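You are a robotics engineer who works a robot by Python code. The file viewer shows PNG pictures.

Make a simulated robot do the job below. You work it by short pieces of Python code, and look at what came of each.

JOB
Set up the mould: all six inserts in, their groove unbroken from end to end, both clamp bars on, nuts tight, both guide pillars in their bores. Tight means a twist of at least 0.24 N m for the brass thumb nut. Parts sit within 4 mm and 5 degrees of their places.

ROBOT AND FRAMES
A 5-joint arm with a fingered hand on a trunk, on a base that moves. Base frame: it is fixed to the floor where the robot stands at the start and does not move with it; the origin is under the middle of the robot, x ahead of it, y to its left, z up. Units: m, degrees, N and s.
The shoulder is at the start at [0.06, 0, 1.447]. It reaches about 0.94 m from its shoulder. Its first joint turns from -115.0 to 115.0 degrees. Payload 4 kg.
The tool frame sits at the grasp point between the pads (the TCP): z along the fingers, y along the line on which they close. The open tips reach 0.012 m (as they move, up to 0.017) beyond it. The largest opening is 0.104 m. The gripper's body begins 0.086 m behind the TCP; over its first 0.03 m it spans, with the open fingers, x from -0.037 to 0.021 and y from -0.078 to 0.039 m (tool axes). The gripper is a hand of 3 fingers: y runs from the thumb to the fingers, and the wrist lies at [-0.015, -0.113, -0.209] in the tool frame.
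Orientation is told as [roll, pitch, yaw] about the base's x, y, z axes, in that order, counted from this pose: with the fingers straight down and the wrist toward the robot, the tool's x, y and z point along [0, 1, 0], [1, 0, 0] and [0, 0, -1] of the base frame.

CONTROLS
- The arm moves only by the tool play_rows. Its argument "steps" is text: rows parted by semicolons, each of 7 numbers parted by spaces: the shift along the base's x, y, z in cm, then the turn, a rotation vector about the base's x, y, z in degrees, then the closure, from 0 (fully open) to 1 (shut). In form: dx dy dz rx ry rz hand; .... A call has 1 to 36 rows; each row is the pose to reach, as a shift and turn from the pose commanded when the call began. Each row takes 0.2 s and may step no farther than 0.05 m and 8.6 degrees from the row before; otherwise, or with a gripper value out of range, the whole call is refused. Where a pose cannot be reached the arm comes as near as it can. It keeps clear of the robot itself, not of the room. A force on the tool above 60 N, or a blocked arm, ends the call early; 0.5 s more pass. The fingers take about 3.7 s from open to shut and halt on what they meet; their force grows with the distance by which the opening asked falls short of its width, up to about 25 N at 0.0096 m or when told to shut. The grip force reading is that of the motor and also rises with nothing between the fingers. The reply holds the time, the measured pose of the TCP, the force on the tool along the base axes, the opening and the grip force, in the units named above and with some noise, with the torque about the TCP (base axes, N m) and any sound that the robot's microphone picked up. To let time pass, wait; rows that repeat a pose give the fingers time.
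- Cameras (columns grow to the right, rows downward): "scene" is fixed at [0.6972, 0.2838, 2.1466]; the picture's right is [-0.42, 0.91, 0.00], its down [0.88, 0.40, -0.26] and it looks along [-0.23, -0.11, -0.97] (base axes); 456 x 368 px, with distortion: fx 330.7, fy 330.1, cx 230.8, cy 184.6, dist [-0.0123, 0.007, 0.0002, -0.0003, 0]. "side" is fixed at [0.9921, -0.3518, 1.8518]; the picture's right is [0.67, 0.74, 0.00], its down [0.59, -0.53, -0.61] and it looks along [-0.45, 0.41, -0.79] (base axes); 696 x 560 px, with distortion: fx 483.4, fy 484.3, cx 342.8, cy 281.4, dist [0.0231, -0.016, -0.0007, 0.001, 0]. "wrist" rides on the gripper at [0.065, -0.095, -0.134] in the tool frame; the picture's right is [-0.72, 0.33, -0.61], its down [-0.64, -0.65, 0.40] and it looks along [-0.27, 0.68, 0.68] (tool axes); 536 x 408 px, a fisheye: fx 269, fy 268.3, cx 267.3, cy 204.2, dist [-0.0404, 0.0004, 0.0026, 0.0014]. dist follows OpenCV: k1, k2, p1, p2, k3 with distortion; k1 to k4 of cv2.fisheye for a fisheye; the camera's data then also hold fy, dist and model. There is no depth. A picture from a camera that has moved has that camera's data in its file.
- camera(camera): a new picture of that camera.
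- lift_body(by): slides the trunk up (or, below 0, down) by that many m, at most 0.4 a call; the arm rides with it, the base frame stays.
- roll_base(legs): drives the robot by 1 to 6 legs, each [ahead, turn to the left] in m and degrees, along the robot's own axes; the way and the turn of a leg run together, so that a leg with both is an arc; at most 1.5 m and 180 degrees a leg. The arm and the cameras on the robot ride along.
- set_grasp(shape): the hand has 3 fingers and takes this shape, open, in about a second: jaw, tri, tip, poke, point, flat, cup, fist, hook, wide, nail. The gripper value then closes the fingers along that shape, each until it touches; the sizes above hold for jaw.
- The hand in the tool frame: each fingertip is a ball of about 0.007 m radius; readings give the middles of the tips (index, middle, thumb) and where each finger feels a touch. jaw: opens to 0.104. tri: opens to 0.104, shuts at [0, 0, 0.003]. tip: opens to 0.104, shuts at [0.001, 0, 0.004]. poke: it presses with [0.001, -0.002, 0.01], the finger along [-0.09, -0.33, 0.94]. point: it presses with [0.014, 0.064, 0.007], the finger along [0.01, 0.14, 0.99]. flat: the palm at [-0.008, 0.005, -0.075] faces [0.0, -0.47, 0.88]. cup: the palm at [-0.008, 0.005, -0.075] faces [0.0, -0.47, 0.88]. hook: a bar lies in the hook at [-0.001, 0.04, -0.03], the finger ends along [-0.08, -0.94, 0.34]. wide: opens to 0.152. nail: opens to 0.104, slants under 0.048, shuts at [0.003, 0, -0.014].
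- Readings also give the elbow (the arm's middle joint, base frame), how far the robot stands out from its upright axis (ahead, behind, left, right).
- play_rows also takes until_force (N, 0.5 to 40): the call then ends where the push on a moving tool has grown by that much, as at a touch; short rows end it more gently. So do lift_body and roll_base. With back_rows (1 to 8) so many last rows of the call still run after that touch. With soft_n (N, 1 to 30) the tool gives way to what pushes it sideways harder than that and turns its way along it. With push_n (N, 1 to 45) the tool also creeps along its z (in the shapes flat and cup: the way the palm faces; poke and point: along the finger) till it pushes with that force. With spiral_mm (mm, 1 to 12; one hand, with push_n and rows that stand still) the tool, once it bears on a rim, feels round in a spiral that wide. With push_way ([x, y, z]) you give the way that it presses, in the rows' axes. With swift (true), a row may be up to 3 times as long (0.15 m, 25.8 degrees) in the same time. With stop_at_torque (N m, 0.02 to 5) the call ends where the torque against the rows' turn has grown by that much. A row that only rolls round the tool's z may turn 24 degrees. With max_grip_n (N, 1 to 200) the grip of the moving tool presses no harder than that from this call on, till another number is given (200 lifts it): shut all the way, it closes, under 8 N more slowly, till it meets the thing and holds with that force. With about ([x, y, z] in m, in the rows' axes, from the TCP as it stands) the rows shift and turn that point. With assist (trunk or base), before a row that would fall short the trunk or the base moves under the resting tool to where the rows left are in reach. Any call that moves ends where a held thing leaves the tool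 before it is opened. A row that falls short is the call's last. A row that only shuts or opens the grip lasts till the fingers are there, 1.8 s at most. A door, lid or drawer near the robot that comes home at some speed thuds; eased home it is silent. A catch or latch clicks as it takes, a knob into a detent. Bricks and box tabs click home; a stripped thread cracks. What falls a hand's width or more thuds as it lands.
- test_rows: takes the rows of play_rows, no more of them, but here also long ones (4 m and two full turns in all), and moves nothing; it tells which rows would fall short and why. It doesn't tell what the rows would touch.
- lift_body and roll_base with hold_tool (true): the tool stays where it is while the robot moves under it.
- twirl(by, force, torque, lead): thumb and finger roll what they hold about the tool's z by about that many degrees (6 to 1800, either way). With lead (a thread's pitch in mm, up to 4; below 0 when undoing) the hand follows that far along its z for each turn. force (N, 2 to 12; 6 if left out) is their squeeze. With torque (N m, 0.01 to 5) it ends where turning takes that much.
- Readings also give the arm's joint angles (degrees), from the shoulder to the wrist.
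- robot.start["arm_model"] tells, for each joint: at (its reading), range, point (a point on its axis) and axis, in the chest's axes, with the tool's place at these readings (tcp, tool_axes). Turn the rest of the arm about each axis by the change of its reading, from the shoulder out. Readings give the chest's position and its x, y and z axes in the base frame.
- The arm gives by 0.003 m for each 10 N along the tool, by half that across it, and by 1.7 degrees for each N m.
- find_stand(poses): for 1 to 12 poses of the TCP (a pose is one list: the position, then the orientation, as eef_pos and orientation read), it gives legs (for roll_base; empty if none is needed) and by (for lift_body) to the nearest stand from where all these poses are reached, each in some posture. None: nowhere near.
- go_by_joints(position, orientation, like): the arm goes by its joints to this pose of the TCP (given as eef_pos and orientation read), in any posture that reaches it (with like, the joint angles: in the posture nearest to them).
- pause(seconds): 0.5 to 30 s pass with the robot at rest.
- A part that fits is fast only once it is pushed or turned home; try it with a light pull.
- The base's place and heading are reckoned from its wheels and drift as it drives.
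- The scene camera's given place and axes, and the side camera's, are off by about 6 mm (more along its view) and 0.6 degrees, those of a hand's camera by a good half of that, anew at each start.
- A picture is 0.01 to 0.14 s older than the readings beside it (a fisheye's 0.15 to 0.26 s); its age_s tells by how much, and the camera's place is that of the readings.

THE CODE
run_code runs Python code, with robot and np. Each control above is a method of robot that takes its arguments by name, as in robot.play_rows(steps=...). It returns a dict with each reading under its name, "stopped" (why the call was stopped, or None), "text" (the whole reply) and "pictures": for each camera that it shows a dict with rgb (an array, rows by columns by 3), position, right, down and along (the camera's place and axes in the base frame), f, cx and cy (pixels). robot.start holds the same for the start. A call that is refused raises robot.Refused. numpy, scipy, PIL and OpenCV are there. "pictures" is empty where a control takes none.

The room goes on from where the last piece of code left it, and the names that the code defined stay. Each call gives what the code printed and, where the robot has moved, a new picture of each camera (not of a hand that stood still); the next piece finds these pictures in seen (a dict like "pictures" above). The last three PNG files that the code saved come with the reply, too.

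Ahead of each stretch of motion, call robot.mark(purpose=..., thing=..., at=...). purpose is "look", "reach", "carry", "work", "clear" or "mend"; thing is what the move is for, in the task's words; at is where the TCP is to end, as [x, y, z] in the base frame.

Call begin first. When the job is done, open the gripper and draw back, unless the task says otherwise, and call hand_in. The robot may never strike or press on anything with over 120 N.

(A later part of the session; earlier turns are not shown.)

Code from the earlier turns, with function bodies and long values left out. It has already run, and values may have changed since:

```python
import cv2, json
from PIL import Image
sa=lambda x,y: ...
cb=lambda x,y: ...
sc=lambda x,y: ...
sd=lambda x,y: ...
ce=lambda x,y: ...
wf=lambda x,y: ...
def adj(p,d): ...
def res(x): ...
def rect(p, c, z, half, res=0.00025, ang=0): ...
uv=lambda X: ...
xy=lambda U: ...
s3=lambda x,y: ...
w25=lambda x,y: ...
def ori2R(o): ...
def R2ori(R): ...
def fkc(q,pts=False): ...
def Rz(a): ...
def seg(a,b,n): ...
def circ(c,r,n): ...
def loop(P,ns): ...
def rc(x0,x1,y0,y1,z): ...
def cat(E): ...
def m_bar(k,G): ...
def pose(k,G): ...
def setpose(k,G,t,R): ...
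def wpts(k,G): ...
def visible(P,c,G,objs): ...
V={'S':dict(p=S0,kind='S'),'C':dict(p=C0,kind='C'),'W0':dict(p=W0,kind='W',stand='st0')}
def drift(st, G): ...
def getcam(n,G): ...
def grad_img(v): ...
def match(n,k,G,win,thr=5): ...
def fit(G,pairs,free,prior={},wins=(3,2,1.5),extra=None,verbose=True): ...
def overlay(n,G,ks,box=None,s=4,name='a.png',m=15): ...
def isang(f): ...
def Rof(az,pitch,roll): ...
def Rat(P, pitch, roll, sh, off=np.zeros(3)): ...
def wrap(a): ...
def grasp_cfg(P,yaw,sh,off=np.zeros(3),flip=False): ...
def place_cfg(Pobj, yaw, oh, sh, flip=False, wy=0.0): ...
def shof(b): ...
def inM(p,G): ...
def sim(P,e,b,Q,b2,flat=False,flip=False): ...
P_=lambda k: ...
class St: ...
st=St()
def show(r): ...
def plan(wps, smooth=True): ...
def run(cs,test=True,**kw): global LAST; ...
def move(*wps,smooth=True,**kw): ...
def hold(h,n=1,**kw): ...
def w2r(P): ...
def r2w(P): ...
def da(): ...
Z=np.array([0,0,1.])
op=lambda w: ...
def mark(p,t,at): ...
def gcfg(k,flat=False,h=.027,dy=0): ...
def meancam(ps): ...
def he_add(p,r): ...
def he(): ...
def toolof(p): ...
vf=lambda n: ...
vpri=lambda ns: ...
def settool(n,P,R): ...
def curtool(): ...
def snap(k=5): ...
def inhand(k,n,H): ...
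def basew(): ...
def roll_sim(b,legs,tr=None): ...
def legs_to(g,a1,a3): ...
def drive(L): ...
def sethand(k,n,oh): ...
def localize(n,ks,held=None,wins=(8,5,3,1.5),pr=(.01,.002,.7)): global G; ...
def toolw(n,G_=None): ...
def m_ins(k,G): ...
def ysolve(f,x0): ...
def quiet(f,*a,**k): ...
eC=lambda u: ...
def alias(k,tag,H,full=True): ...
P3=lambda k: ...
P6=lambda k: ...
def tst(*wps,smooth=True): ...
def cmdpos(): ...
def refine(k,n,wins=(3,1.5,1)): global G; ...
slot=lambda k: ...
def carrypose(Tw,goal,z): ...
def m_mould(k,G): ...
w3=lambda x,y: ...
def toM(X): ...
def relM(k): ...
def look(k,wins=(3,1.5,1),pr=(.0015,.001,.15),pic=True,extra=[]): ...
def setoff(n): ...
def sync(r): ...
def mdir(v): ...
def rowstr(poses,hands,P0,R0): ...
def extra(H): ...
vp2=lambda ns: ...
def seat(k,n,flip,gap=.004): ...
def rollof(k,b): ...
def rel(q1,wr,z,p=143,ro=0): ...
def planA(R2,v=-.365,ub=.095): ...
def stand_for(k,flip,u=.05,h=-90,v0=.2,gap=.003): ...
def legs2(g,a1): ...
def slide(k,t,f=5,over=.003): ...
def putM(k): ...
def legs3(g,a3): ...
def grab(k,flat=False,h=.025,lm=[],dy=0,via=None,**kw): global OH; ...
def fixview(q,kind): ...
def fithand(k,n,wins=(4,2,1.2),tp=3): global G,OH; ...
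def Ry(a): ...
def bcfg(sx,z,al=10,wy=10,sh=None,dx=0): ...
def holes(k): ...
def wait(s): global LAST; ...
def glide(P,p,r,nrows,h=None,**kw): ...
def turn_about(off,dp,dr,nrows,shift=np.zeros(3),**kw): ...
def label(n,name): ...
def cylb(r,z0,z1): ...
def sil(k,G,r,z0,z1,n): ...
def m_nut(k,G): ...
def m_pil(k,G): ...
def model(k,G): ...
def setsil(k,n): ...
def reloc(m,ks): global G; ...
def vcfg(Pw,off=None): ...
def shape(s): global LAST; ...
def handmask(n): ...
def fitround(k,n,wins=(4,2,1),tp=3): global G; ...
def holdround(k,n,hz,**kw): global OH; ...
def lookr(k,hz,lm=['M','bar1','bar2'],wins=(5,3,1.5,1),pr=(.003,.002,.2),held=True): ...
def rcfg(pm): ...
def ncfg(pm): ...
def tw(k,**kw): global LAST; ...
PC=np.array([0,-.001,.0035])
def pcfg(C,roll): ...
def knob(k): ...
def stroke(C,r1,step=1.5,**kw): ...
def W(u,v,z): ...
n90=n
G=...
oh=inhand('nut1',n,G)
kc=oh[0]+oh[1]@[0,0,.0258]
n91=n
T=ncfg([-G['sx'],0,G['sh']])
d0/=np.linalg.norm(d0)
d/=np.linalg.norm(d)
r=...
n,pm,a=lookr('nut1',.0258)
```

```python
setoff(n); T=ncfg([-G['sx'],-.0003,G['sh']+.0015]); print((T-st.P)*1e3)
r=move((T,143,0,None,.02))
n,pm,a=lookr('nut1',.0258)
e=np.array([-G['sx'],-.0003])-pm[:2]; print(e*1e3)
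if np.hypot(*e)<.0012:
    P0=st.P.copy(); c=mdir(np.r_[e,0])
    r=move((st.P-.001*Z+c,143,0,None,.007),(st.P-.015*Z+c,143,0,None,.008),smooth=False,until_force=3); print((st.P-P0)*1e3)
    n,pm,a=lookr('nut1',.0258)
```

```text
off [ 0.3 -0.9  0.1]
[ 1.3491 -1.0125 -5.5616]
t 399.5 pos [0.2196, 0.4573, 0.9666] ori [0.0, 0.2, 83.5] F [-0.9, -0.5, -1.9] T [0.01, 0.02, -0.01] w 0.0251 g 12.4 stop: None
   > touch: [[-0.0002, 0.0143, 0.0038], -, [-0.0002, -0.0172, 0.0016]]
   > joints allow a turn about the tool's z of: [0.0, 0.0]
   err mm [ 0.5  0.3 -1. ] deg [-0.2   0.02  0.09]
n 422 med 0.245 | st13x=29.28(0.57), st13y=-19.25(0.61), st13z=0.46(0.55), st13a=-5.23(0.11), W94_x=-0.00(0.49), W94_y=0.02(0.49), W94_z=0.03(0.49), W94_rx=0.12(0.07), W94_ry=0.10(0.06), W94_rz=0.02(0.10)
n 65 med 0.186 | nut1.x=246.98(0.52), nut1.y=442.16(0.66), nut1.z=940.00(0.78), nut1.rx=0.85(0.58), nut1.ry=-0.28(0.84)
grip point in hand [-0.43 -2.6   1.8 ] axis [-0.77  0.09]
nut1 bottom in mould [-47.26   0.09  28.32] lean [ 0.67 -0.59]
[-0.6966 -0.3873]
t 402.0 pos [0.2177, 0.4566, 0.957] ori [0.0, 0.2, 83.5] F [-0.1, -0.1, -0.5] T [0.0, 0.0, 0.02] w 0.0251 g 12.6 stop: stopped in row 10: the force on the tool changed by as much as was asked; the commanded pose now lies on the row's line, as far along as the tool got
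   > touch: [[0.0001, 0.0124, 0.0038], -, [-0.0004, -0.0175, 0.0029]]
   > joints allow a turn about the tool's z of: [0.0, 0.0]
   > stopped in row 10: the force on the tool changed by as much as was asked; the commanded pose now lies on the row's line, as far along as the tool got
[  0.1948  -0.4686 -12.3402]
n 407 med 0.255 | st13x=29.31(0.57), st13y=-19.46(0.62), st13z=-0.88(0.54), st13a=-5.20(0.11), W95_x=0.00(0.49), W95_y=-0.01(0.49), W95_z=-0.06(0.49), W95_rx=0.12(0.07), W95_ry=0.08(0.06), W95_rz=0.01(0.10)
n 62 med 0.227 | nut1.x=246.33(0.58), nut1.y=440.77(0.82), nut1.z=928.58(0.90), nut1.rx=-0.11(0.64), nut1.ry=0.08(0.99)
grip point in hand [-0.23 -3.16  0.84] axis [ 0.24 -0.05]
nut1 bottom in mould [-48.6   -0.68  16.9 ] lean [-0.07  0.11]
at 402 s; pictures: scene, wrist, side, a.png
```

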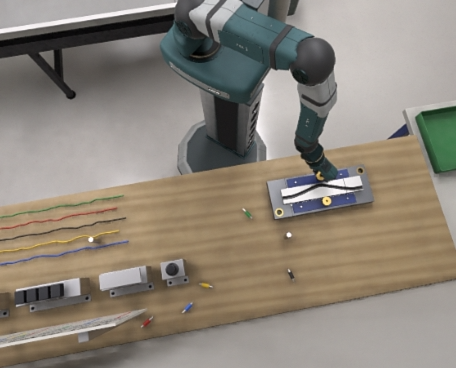

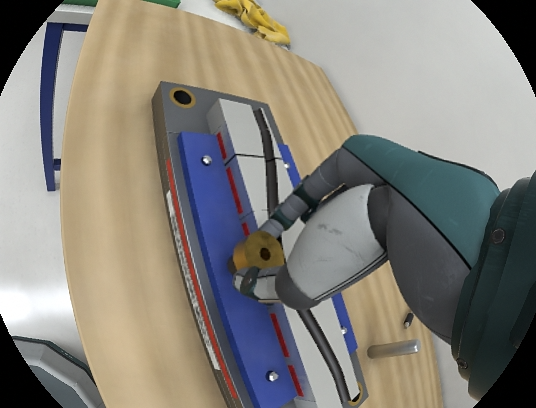

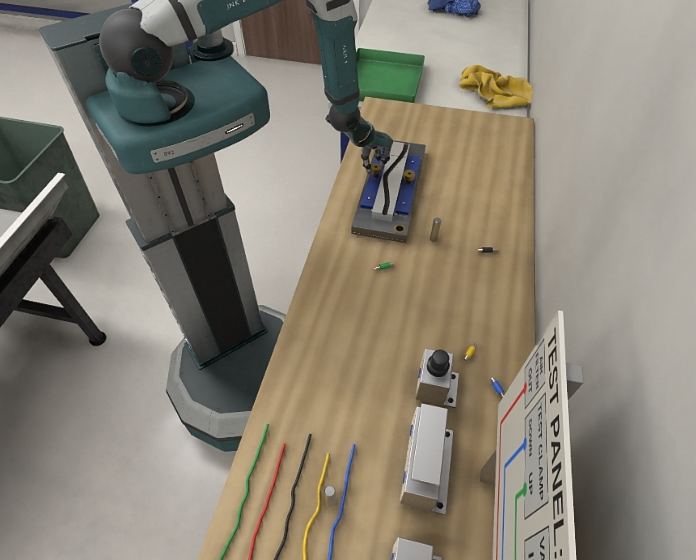

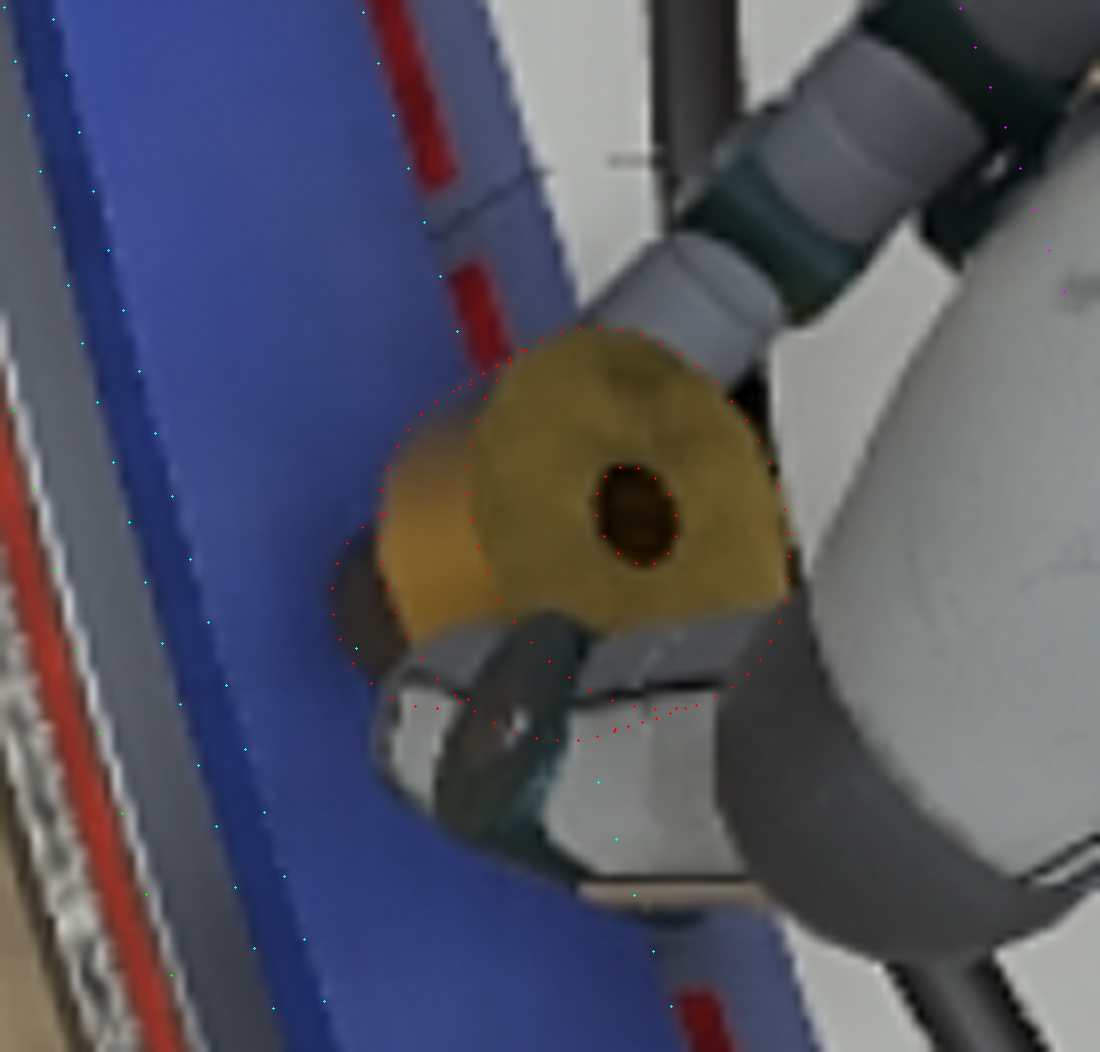

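```python
mark('work','thumb nut',st.P-.004*Z)
r,n=tw('nut1',by=1180,force=10,torque=.12,lead=1.3)
```

```text
t 457.5 pos [0.2194, 0.4556, 0.9518] ori [0.0, 0.2, 83.5] F [0.4, -0.5, -0.4] T [0.0, 0.01, -0.03] w 0.0345 g 0.0 stop: the twist at the wrist rose to the torque asked for
   > fingers rolled: 1110.0
   > strokes: 28
   > stopped: the twist at the wrist rose to the torque asked for
[ 0.0525  0.0729 -4.6678] 143.15002003145852 -0.05692703710571356 [[0.0001, 0.0226, 0.0031], [-0.008, -0.0033, -0.0526], [0.0001, -0.0265, 0.0032]]
n 403 med 0.25 | st13x=28.49(0.57), st13y=-19.05(0.61), st13z=0.01(0.54), st13a=-5.23(0.11), W96_x=-0.02(0.49), W96_y=0.01(0.49), W96_z=0.00(0.49), W96_rx=0.19(0.07), W96_ry=0.08(0.06), W96_rz=-0.01(0.10)
n 27 med 0.251 | nut1.x=252.80(2.68), nut1.y=449.39(3.39), nut1.z=918.54(3.55), nut1.rx=0.25(2.14), nut1.ry=-0.60(2.36)
nut1 bottom in mould [-38.33   2.63   6.86] lean [-0.01 -0.65]
knob in tool [-5.097   6.3078  6.9928]
at 457 s; pictures: scene, wrist, side, a.png
```

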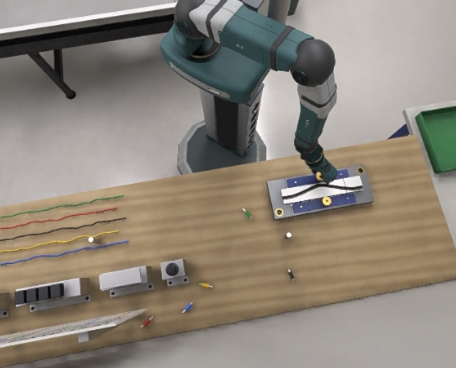

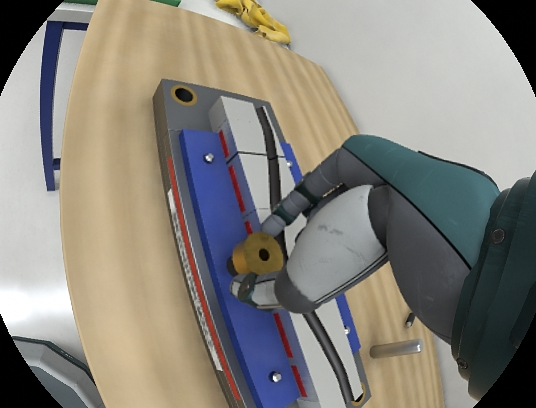

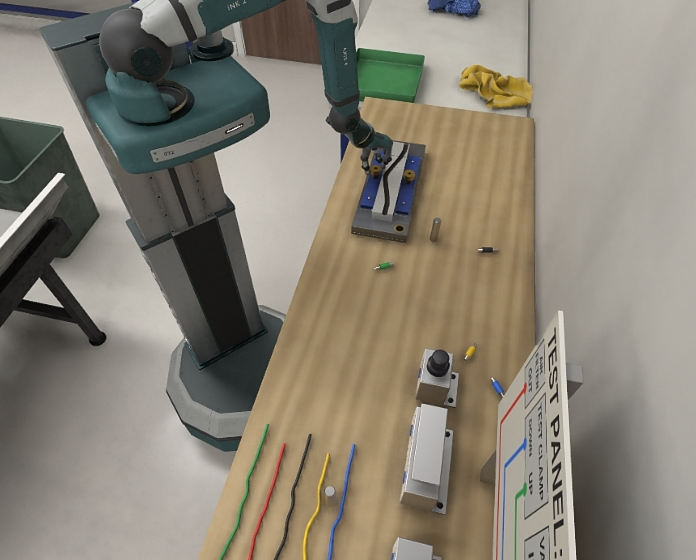

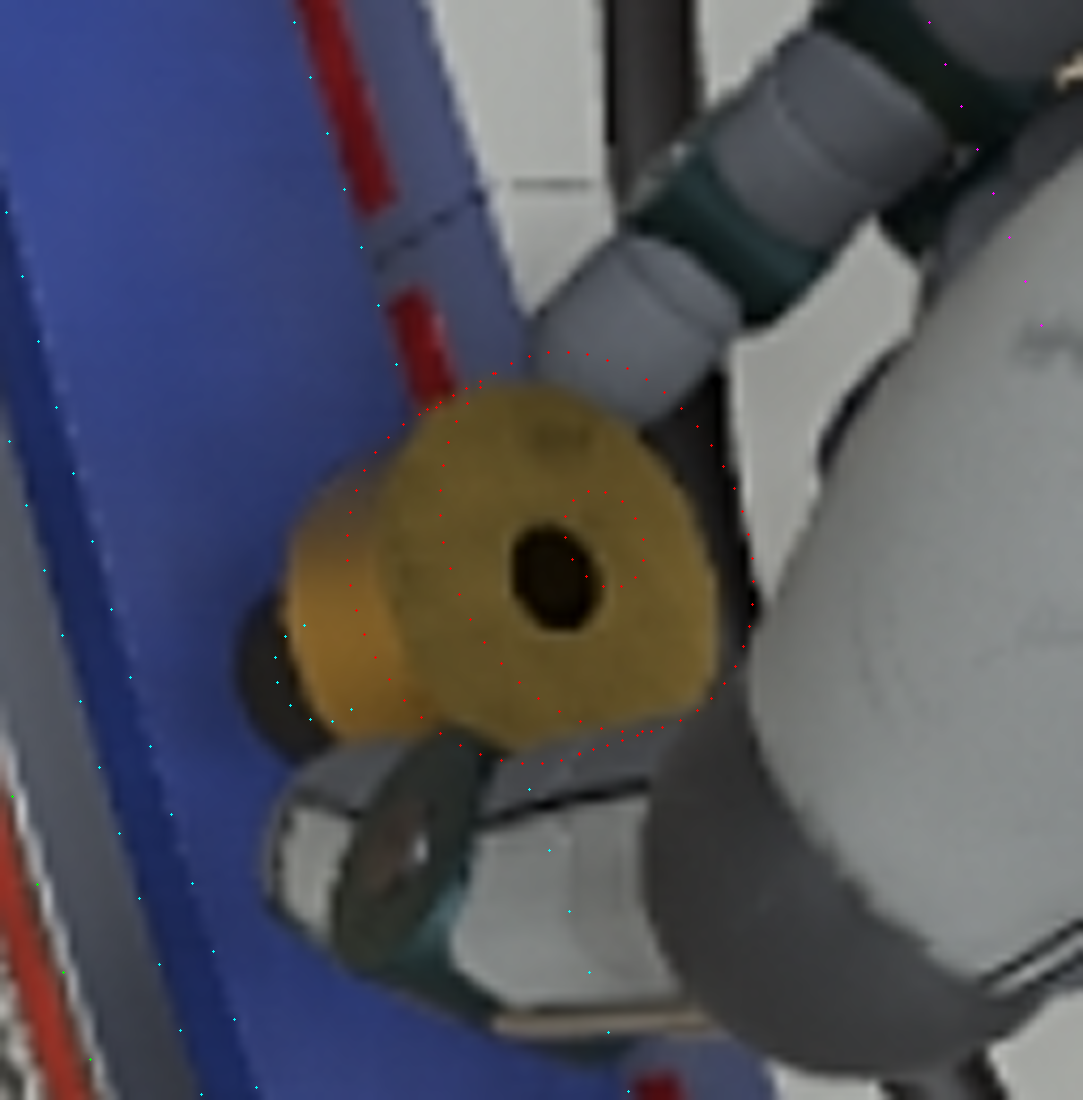

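```python
setpose('nut1',G,inM([-G['sx'],0,.0106],G),np.eye(3)); fitround('nut1',n,wins=(3,2,1)); print(toM(P_('nut1'))*1e3)
oh=inhand('nut1',n,G); kc=oh[0]+oh[1]@[0,0,.0258]; print(kc*1e3); overlay(n,G,['nut1'],'nut1',m=40)
```

```text
n 67 med 0.226 | nut1.x=246.32(0.46), nut1.y=440.78(0.60), nut1.z=923.65(0.69), nut1.rx=0.20(0.78), nut1.ry=-0.09(0.57)
[-48.5974  -0.6588  11.963 ]
[-0.2622 -3.3412  1.8991]
at 457 s; pictures: a.png
```

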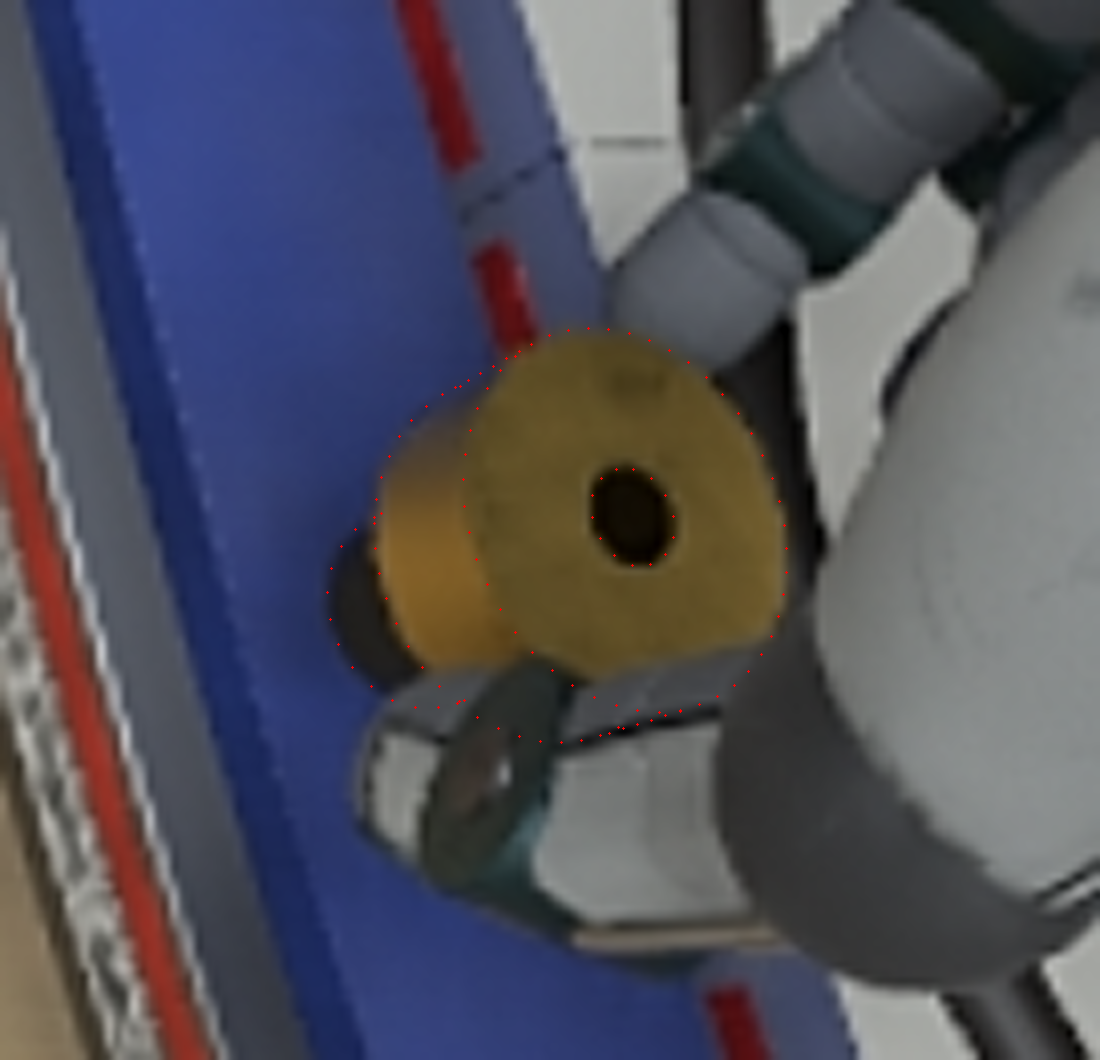

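```python
C=st.P+st.R@PC+st.R@(kc-np.array([-.0003,-.0015,.0012])); T,p,ro,R=pcfg(C,-18); mark('work','thumb nut',T)
r=move((T,p,ro,op(.039),.02))
r=hold(1,2,max_grip_n=18); f=r['fingertips']; print(f)
tz=0
while st.roll<16 and abs(f[2][0])<.0052 and abs(f[2][2]-.003)<.0025 and tz<.30:
    s_=4 if tz<.17 else 2
    if s_==2: C=C-.0001*Z
    r=stroke(C,st.roll+s_,step=s_/2); f=r['fingertips']; tz=r['ft_torque'][2]
    if r['stopped']: break
```

```text
t 459.0 pos [0.2177, 0.4549, 0.9505] ori [-11.0, -0.3, 99.1] F [0.1, 0.7, 0.1] T [-0.06, -0.01, 0.01] w 0.0385 g 0.1 stop: None
   > joints allow a turn about the tool's z of: [0.0, 0.0]
   err mm [-0.5  0.2  0.7] deg [0.29 0.11 0.04]
t 460.5 pos [0.2176, 0.4554, 0.9503] ori [-11.0, -0.2, 99.1] F [-0.9, 0.3, 0.2] T [0.01, 0.01, 0.02] w 0.0255 g 7.8 stop: None
   > mean force: [-0.53, -0.03, 0.2]
   > touch: [[-0.0005, 0.0138, 0.0038], -, [-0.0012, -0.0176, 0.0026]]
   > joints allow a turn about the tool's z of: [0.0, 0.0]
   err mm [-0.6  0.7  0.5] deg [0.19 0.09 0.04]
[[0.0003, 0.0186, 0.0045], [-0.0087, -0.0041, -0.0542], [0.0001, -0.0227, 0.0025]]
t 461.4 pos [0.2179, 0.4549, 0.9503] ori [-8.6, 0.0, 96.0] F [-0.7, 0.5, 1.0] T [0.05, -0.01, 0.04] w 0.0246 g 9.3 stop: None
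   > touch: [[-0.0003, 0.0139, 0.0029], -, [-0.0011, -0.0178, 0.0027]]
   > joints allow a turn about the tool's z of: [0.0, 0.0]
   err mm [-0.5  0.1  0.5] deg [ 0.01 -0.07  0.41]
roll -14.0 [[0.0002, 0.019, 0.0042], [-0.0095, -0.0024, -0.0571], [-0.0002, -0.0218, 0.0032]]
t 462.3 pos [0.218, 0.4548, 0.9497] ori [-6.2, -0.2, 92.4] F [0.2, 1.4, -0.5] T [0.02, 0.0, 0.02] w 0.0239 g 9.2 stop: None
   > touch: [[0.0006, 0.0137, 0.0039], -, [-0.0013, -0.0177, 0.0025]]
   > joints allow a turn about the tool's z of: [0.0, 0.0]
   err mm [-0.6  0.  -0.1] deg [ 0.21 -0.13  0.29]
roll -10.0 [[0.0007, 0.0178, 0.004], [-0.009, -0.0023, -0.0591], [-0.0007, -0.0216, 0.0025]]
t 463.2 pos [0.2181, 0.4553, 0.9495] ori [-3.7, 0.0, 89.0] F [1.1, 0.6, -0.2] T [0.07, -0.01, 0.05] w 0.0245 g 17.8 stop: None
   > touch: [[0.0015, 0.0149, 0.0036], -, [-0.0014, -0.0171, 0.0026]]
   > joints allow a turn about the tool's z of: [0.0, 0.0]
   err mm [-0.7  0.5 -0.4] deg [-0.   -0.08  0.38]
roll -6.0 [[0.0007, 0.0178, 0.004], [-0.009, -0.0023, -0.0591], [-0.0007, -0.0216, 0.0025]]
t 464.0 pos [0.218, 0.4551, 0.9498] ori [-1.4, -0.3, 85.6] F [1.6, 2.3, -0.3] T [0.03, -0.01, 0.09] w 0.024 g 18.0 stop: None
   > touch: [[0.0018, 0.014, 0.0043], -, [-0.0026, -0.0167, 0.0031]]
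   > joints allow a turn about the tool's z of: [0.0, 0.0]
   err mm [-1.   0.3 -0.1] deg [ 0.28 -0.22  0.47]
roll -2.0 [[0.0024, 0.0178, 0.0042], [-0.009, -0.0023, -0.0591], [-0.0019, -0.0219, 0.0029]]
t 464.7 pos [0.218, 0.4549, 0.9498] ori [1.0, -0.2, 82.2] F [1.8, -0.5, 0.0] T [0.08, -0.03, 0.16] w 0.0225 g 17.9 stop: None
   > touch: [[0.0021, 0.0142, 0.0036], -, [-0.0024, -0.0173, 0.0032]]
   > joints allow a turn about the tool's z of: [0.0, 0.0]
   err mm [-1.2  0.1 -0.1] deg [ 0.17 -0.23  0.56]
roll 2.0 [[0.0024, 0.0178, 0.0042], [-0.009, -0.0023, -0.0591], [-0.002, -0.0207, 0.0023]]
t 465.3 pos [0.2165, 0.4557, 0.9506] ori [3.6, -0.2, 78.6] F [4.1, 1.2, 0.8] T [0.06, -0.02, 0.26] w 0.0231 g 17.3 stop: None
   > touch: [[0.0017, 0.0135, 0.0045], -, [-0.0015, -0.0167, 0.0028]]
   > joints allow a turn about the tool's z of: [0.0, 0.0]
   err mm [-2.9  1.   0.7] deg [ 0.19 -0.06  0.44]
roll 6.0 [[0.0024, 0.0178, 0.0042], [-0.009, -0.0023, -0.0591], [-0.002, -0.0207, 0.0023]]
t 465.9 pos [0.2168, 0.4554, 0.9505] ori [4.8, -0.3, 76.9] F [2.9, 1.9, 0.9] T [0.04, -0.05, 0.27] w 0.0231 g 17.8 stop: None
   > touch: [[0.0023, 0.0146, 0.0042], -, [-0.0006, -0.0159, 0.0027]]
   > joints allow a turn about the tool's z of: [0.0, 0.0]
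   err mm [-2.7  0.7  0.7] deg [ 0.28 -0.1   0.47]
roll 8.0 [[0.0024, 0.0178, 0.0042], [-0.009, -0.0023, -0.0591], [-0.002, -0.0207, 0.0023]]
t 466.7 pos [0.2164, 0.4561, 0.9497] ori [6.0, -0.4, 75.1] F [-7.9, 7.8, -0.2] T [0.04, 0.0, 0.03] w 0.0216 g 17.5 stop: None
   > touch: [[0.0011, 0.0132, 0.0035], -, [0.0077, -0.0116, 0.001]]
   > joints allow a turn about the tool's z of: [0.0, 0.0]
   err mm [-3.2  1.4  0.1] deg [ 0.37 -0.16  0.4 ]
roll 10.0 [[0.0023, 0.0161, 0.0045], [-0.009, -0.0023, -0.0591], [0.0122, -0.015, 0.0007]]
at 467 s; pictures: scene, wrist, side
```

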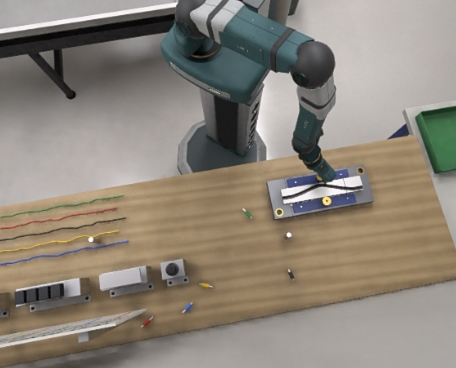

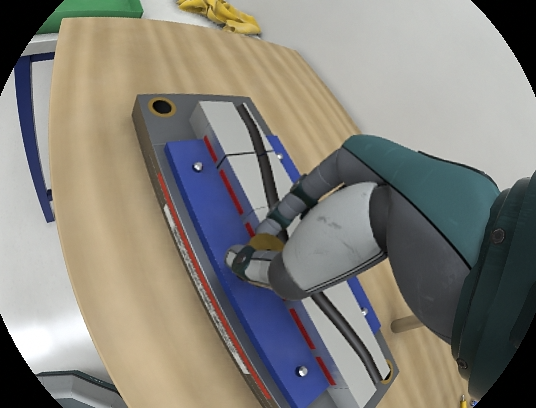

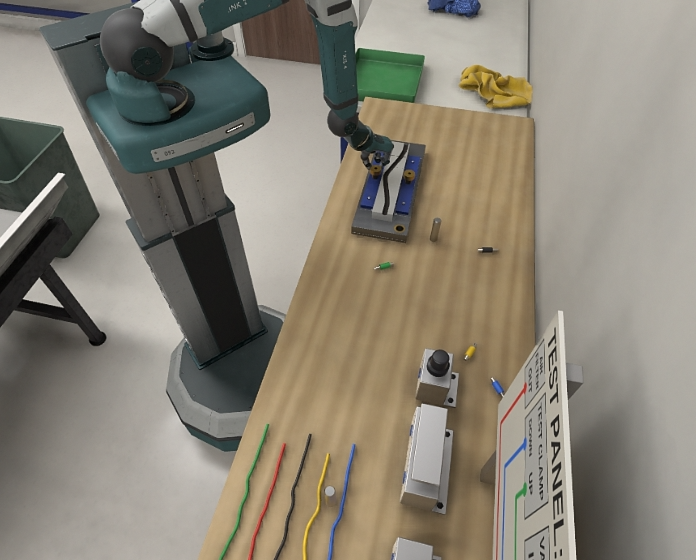

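```python
T,p,ro,R=pcfg(C,-12); mark('work','thumb nut',T)
r=hold(op(.039),1); print(r['fingertips'])
assert r['gripper_width']>.035 and 'touch' not in r
r=move((T,p,ro,None,.02))
setpose('nut1',G,inM([-G['sx'],0,.0106],G),np.eye(3)); n,kc=knob('nut1')
```

```text
t 468.3 pos [0.2161, 0.4559, 0.9507] ori [6.1, -0.4, 75.1] F [0.8, 1.0, 0.0] T [0.02, 0.0, 0.01] w 0.04 g 0.0 stop: None
   > mean force: [-2.83, 1.83, -0.59]
   > joints allow a turn about the tool's z of: [0.0, 0.0]
   err mm [-3.5  1.2  1.1] deg [ 0.4  -0.06  0.4 ]
[[-0.0007, 0.0263, 0.0035], [-0.0096, -0.0037, -0.0474], [0.0001, -0.0276, 0.0031]]
t 470.1 pos [0.2189, 0.4531, 0.9497] ori [-7.4, -0.1, 93.9] F [-0.5, 0.3, 0.7] T [-0.01, -0.01, 0.02] w 0.0402 g 0.1 stop: None
   > joints allow a turn about the tool's z of: [0.0, 0.0]
   err mm [ 0.4 -1.7  0.1] deg [ 0.11 -0.1   0.04]
n 339 med 0.253 | st13x=29.43(0.58), st13y=-19.20(0.62), st13z=-0.23(0.58), st13a=-5.18(0.11), W97_x=0.03(0.49), W97_y=-0.00(0.49), W97_z=-0.01(0.49), W97_rx=0.15(0.07), W97_ry=0.07(0.06), W97_rz=0.01(0.10)
n 80 med 0.138 | nut1.x=246.31(0.47), nut1.y=440.52(0.51), nut1.z=923.49(0.60), nut1.rx=-0.12(0.47), nut1.ry=0.06(0.51)
nut1 bottom in mould [-48.75  -0.86  11.81] lean [0.12 0.06]
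knob in tool [ 0.4944 -1.0213  0.2123]
at 470 s; pictures: scene, wrist, side, a.png
```

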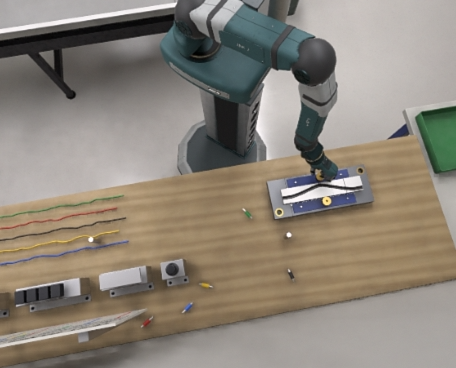

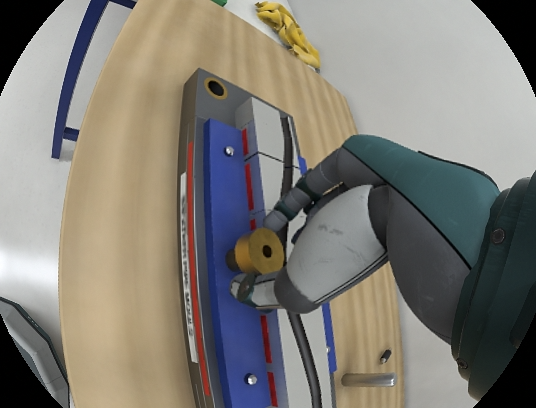

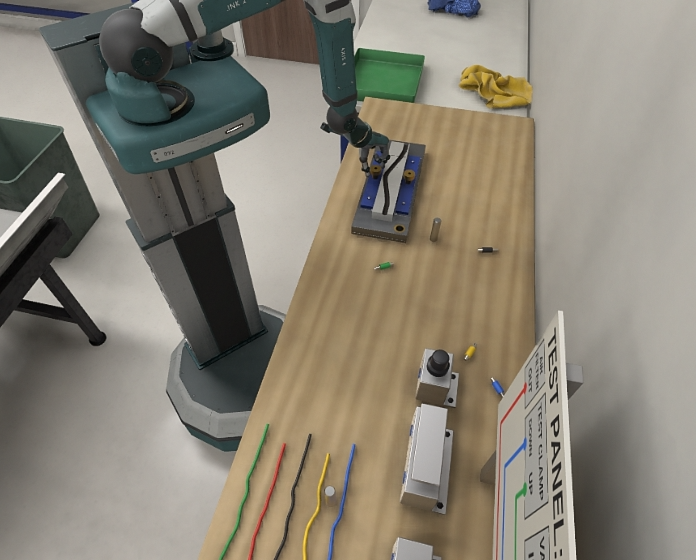

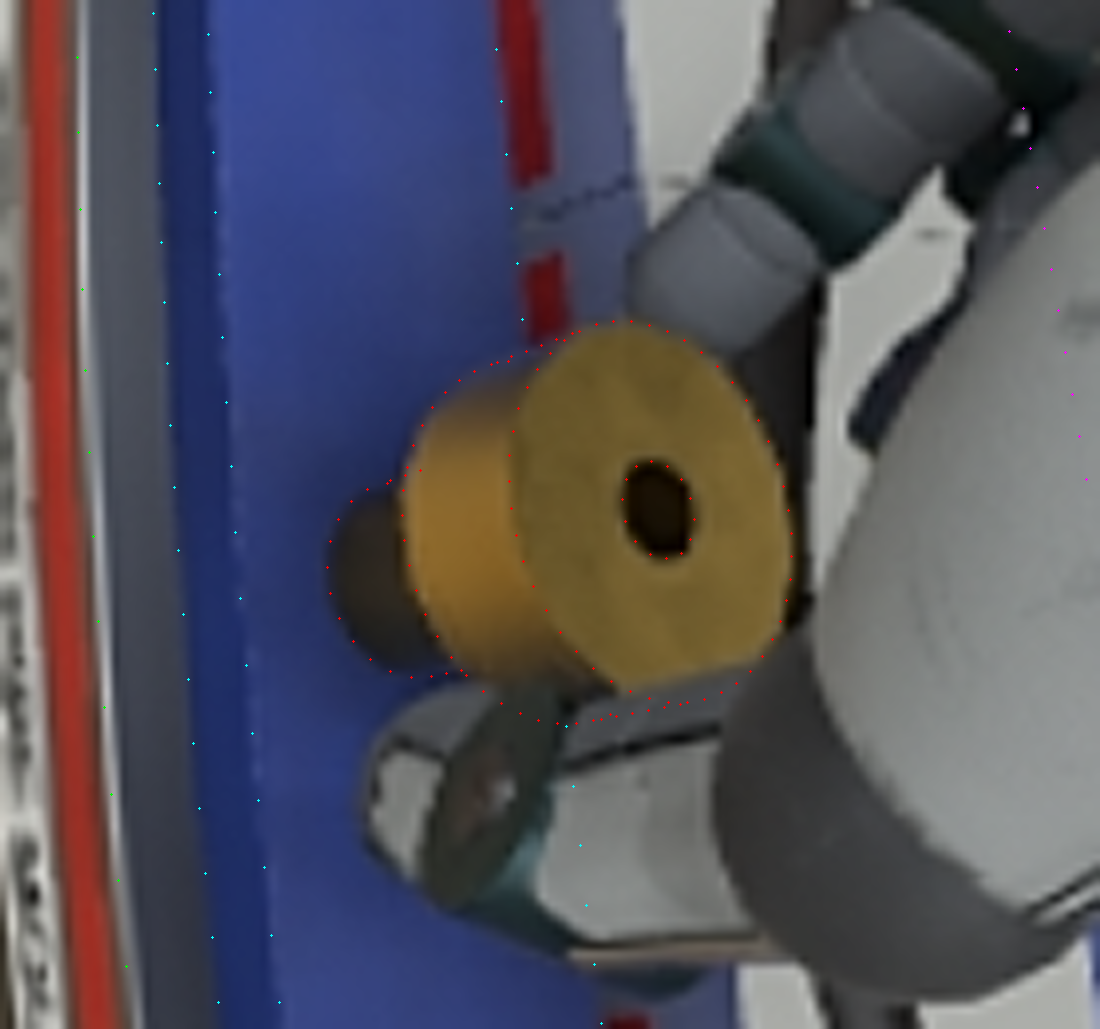

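```python
r=hold(1,3,max_grip_n=21); f=r['fingertips']; print(f)
tz=0
while st.roll<18 and abs(f[2][0])<.0056 and abs(f[2][2]-.003)<.0025 and tz<.31:
    s_=4 if tz<.17 else 2
    fx=np.array(r['force'])@st.R[:,0]
    if abs(fx)>1: C=C+st.R[:,0]*[1,1,0]*np.clip(fx*.0002,-.0007,.0007)
    r=stroke(C,st.roll+s_,step=s_/2); f=r['fingertips']; tz=r['ft_torque'][2]
    if r['stopped']: break
if tz>=.31: wait(.5)
mark('clear','thumb nut',st.P+.08*Z); r=hold(op(.042),1); print(r['fingertips'])
```

```text
t 472.6 pos [0.2185, 0.4533, 0.9495] ori [-7.4, 0.0, 93.9] F [2.6, 0.7, 0.0] T [-0.02, -0.01, 0.03] w 0.0265 g 21.3 stop: None
   > mean force: [0.03, 0.42, -0.1]
   > touch: [[-0.0002, 0.0152, 0.0031], -, [0.0004, -0.0156, 0.004]]
   > joints allow a turn about the tool's z of: [0.0, 0.0]
   err mm [ 0.  -1.5 -0.1] deg [ 0.01 -0.11  0.04]
[[0.0004, 0.0195, 0.0033], [-0.008, -0.0029, -0.0592], [0.0012, -0.0217, 0.003]]
t 473.2 pos [0.2178, 0.4548, 0.9497] ori [-5.0, -0.2, 90.8] F [0.5, -0.8, -2.3] T [-0.01, -0.01, 0.03] w 0.0255 g 21.4 stop: None
   > touch: [[-0.0006, 0.0151, 0.0036], -, [-0.0009, -0.0167, 0.003]]
   > joints allow a turn about the tool's z of: [0.0, 0.0]
   err mm [-1.4 -0.   0. ] deg [ 0.2  -0.16  0.49]
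roll -8.0 [[0.0004, 0.0195, 0.0033], [-0.008, -0.0029, -0.0592], [0.0005, -0.0201, 0.002]]
t 473.9 pos [0.2176, 0.4551, 0.9495] ori [-2.6, -0.1, 87.2] F [-1.5, -1.5, 0.6] T [0.0, 0.02, 0.08] w 0.0253 g 20.8 stop: None
   > touch: [[0.0005, 0.0153, 0.0031], -, [-0.0022, -0.0154, 0.0027]]
   > joints allow a turn about the tool's z of: [0.0, 0.0]
   err mm [-1.8  0.2 -0.2] deg [ 0.09 -0.2   0.38]
roll -4.0 [[0.0001, 0.0186, 0.0028], [-0.008, -0.0029, -0.0592], [-0.0017, -0.0207, 0.0034]]
t 475.1 pos [0.2173, 0.4546, 0.9498] ori [-0.3, -0.3, 83.9] F [-1.1, 1.4, -2.1] T [0.01, 0.03, 0.17] w 0.0249 g 21.4 stop: None
   > touch: [[-0.0001, 0.0147, 0.0028], -, [-0.0025, -0.0158, 0.0028]]
   > joints allow a turn about the tool's z of: [0.0, 0.0]
   err mm [-2.1 -0.3  0.1] deg [ 0.26 -0.33  0.54]
roll 0.0 [[0.0, 0.0191, 0.0024], [-0.008, -0.0029, -0.0592], [-0.0022, -0.0218, 0.0021]]
t 475.7 pos [0.2176, 0.4548, 0.9495] ori [1.1, -0.4, 82.0] F [-1.8, 1.1, 0.1] T [0.0, 0.02, 0.23] w 0.0248 g 20.9 stop: None
   > touch: [[0.0002, 0.015, 0.003], -, [-0.0024, -0.0162, 0.0026]]
   > joints allow a turn about the tool's z of: [0.0, 0.0]
   err mm [-1.6 -0.1 -0.2] deg [ 0.38 -0.16  0.36]
roll 2.0 [[0.0, 0.0191, 0.0024], [-0.008, -0.0029, -0.0592], [-0.0022, -0.0218, 0.0021]]
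t 476.3 pos [0.2182, 0.4543, 0.9502] ori [2.3, -0.2, 80.4] F [0.8, 0.9, -0.6] T [0.02, -0.03, 0.27] w 0.0247 g 20.9 stop: None
   > touch: [[-0.0006, 0.0139, 0.0028], -, [-0.0019, -0.0161, 0.0019]]
   > joints allow a turn about the tool's z of: [0.0, 0.0]
   err mm [-0.7 -0.6  0.5] deg [ 0.18 -0.14  0.46]
roll 4.0 [[0.0, 0.0191, 0.0024], [-0.008, -0.0029, -0.0592], [-0.003, -0.0202, 0.0015]]
t 477.5 pos [0.2188, 0.4549, 0.9498] ori [3.3, -0.1, 78.8] F [-1.0, -0.5, -0.1] T [0.03, 0.01, 0.28] w 0.0233 g 20.5 stop: None
   > touch: [[-0.0002, 0.0146, 0.0034], -, [-0.0014, -0.0153, 0.0027]]
   > joints allow a turn about the tool's z of: [0.0, 0.0]
   err mm [-0.2  0.   0.1] deg [ 0.03 -0.33  0.59]
roll 6.0 [[-0.0004, 0.0189, 0.0045], [-0.008, -0.0029, -0.0592], [-0.0011, -0.0208, 0.0035]]
t 478.1 pos [0.2189, 0.4546, 0.95] ori [4.7, -0.2, 77.0] F [0.2, -0.4, -0.7] T [0.04, -0.03, 0.24] w 0.0231 g 20.5 stop: None
   > touch: [[-0.0004, 0.0147, 0.0038], -, [-0.0001, -0.0162, 0.0031]]
   > joints allow a turn about the tool's z of: [0.0, 0.0]
   err mm [-0.2 -0.3  0.3] deg [ 0.16 -0.18  0.53]
roll 8.0 [[-0.0004, 0.0189, 0.0045], [-0.008, -0.0029, -0.0592], [-0.0011, -0.0208, 0.0035]]
t 478.7 pos [0.2185, 0.4543, 0.9509] ori [5.7, -0.3, 75.3] F [0.9, 0.9, 0.5] T [0.02, -0.01, 0.27] w 0.023 g 21.3 stop: None
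   > touch: [[-0.0001, 0.0152, 0.0043], -, [0.0001, -0.0157, 0.0032]]
   > joints allow a turn about the tool's z of: [0.0, 0.0]
   err mm [-0.7 -0.5  1.3] deg [ 0.2  -0.42  0.55]
roll 10.0 [[-0.0004, 0.0189, 0.0045], [-0.008, -0.0029, -0.0592], [-0.0007, -0.0196, 0.0021]]
t 479.3 pos [0.2188, 0.4545, 0.9508] ori [7.0, -0.2, 73.6] F [1.2, 0.7, -0.2] T [0.07, -0.04, 0.31] w 0.0236 g 20.7 stop: None
   > touch: [[0.0002, 0.0151, 0.0045], -, [-0.0004, -0.016, 0.0025]]
   > joints allow a turn about the tool's z of: [0.0, 0.0]
   err mm [-0.5 -0.3  1.2] deg [ 0.11 -0.33  0.57]
roll 12.0 [[-0.0004, 0.0189, 0.0045], [-0.008, -0.0029, -0.0592], [-0.0001, -0.021, 0.002]]
t 479.8 pos [0.2188, 0.4545, 0.9507] ori [7.0, -0.3, 73.6] F [0.9, 0.5, -0.1] T [0.04, -0.03, 0.31] w 0.0236 g 20.7 stop: None
   > mean force: [0.86, 0.02, -0.25]
   > touch: [[0.0002, 0.0143, 0.0042], -, [-0.0001, -0.0164, 0.0028]]
t 481.8 pos [0.2189, 0.4547, 0.9512] ori [7.4, 0.0, 73.3] F [0.5, 0.4, 0.7] T [-0.01, 0.02, 0.01] w 0.0424 g 0.1 stop: None
   > mean force: [0.04, -0.03, -0.49]
   > joints allow a turn about the tool's z of: [0.0, 0.0]
   err mm [-0.4 -0.1  1.6] deg [0.03 0.11 0.27]
[[-0.0005, 0.0277, 0.0039], [-0.0081, -0.0034, -0.0468], [-0.0001, -0.0289, 0.0031]]
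at 482 s; pictures: scene, wrist, side
```

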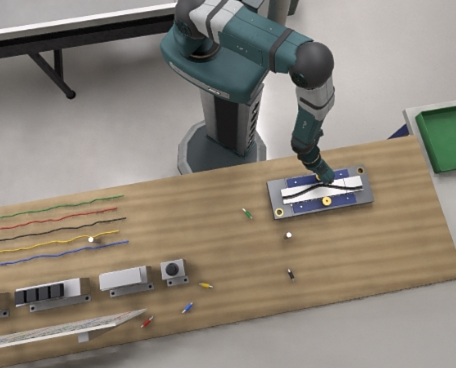

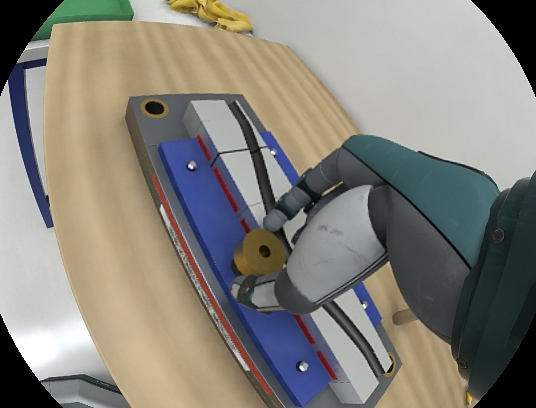

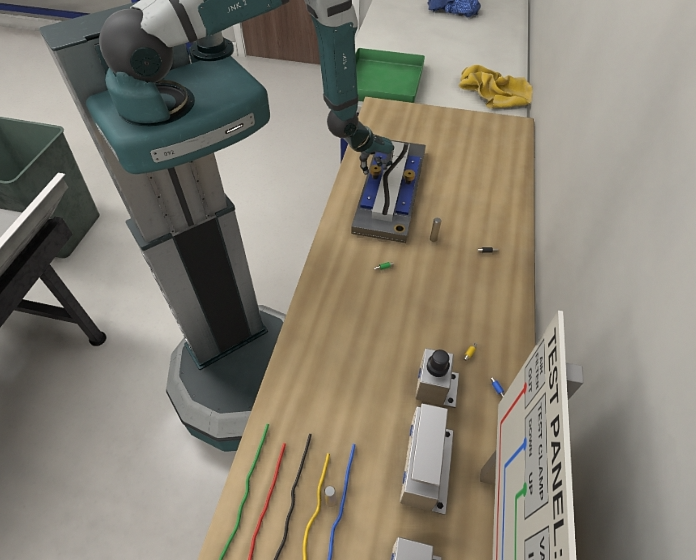

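```python
setpose('nut1',G,inM([-G['sx'],0,.0106],G),np.eye(3))
G['pil1.x'],G['pil1.y']=.8150,-.2168; G['pil1.z']=G['zt']+.0008
H=G
for w in(3,2,1.5):
    setsil('pil1',n90); G=fit(G,[(n90,'pil1'),(n91,'pil1')],['pil1.x','pil1.y','qr','qH','qt'],{'qH':(.07,.001),'qt':(.008,.001)},wins=(w,))
ims=[]
for v in(n90,n91):
    setsil('pil1',v); overlay(v,G,['pil1'],'pil1',name='t.png',m=10); ims.append(np.array(Image.open('t.png').resize((600,700))))
Image.fromarray(np.hstack(ims)).save('a.png')
vs=['W84','W89','W93','W96','W97']; ims=[]
for v in vs:
    setsil('pil2',v); overlay(v,G,['pil2'],'pil2',name='t.png',m=12); ims.append(np.array(Image.open('t.png').resize((600,330))))
Image.fromarray(np.vstack([np.hstack(ims[:2]),np.hstack(ims[3:5])])).save('b.png')
```

```text
n 150 med 0.229 | pil1.x=816.48(0.42), pil1.y=-216.75(0.07), qr=9.85(0.07), qH=69.97(0.43), qt=7.54(0.22)
n 151 med 0.24 | pil1.x=816.69(0.44), pil1.y=-216.78(0.07), qr=9.88(0.07), qH=71.11(0.37), qt=7.76(0.19)
n 152 med 0.245 | pil1.x=816.70(0.45), pil1.y=-216.79(0.07), qr=9.89(0.07), qH=71.31(0.37), qt=8.07(0.22)
at 482 s; pictures: a.png, t.png, b.png
```

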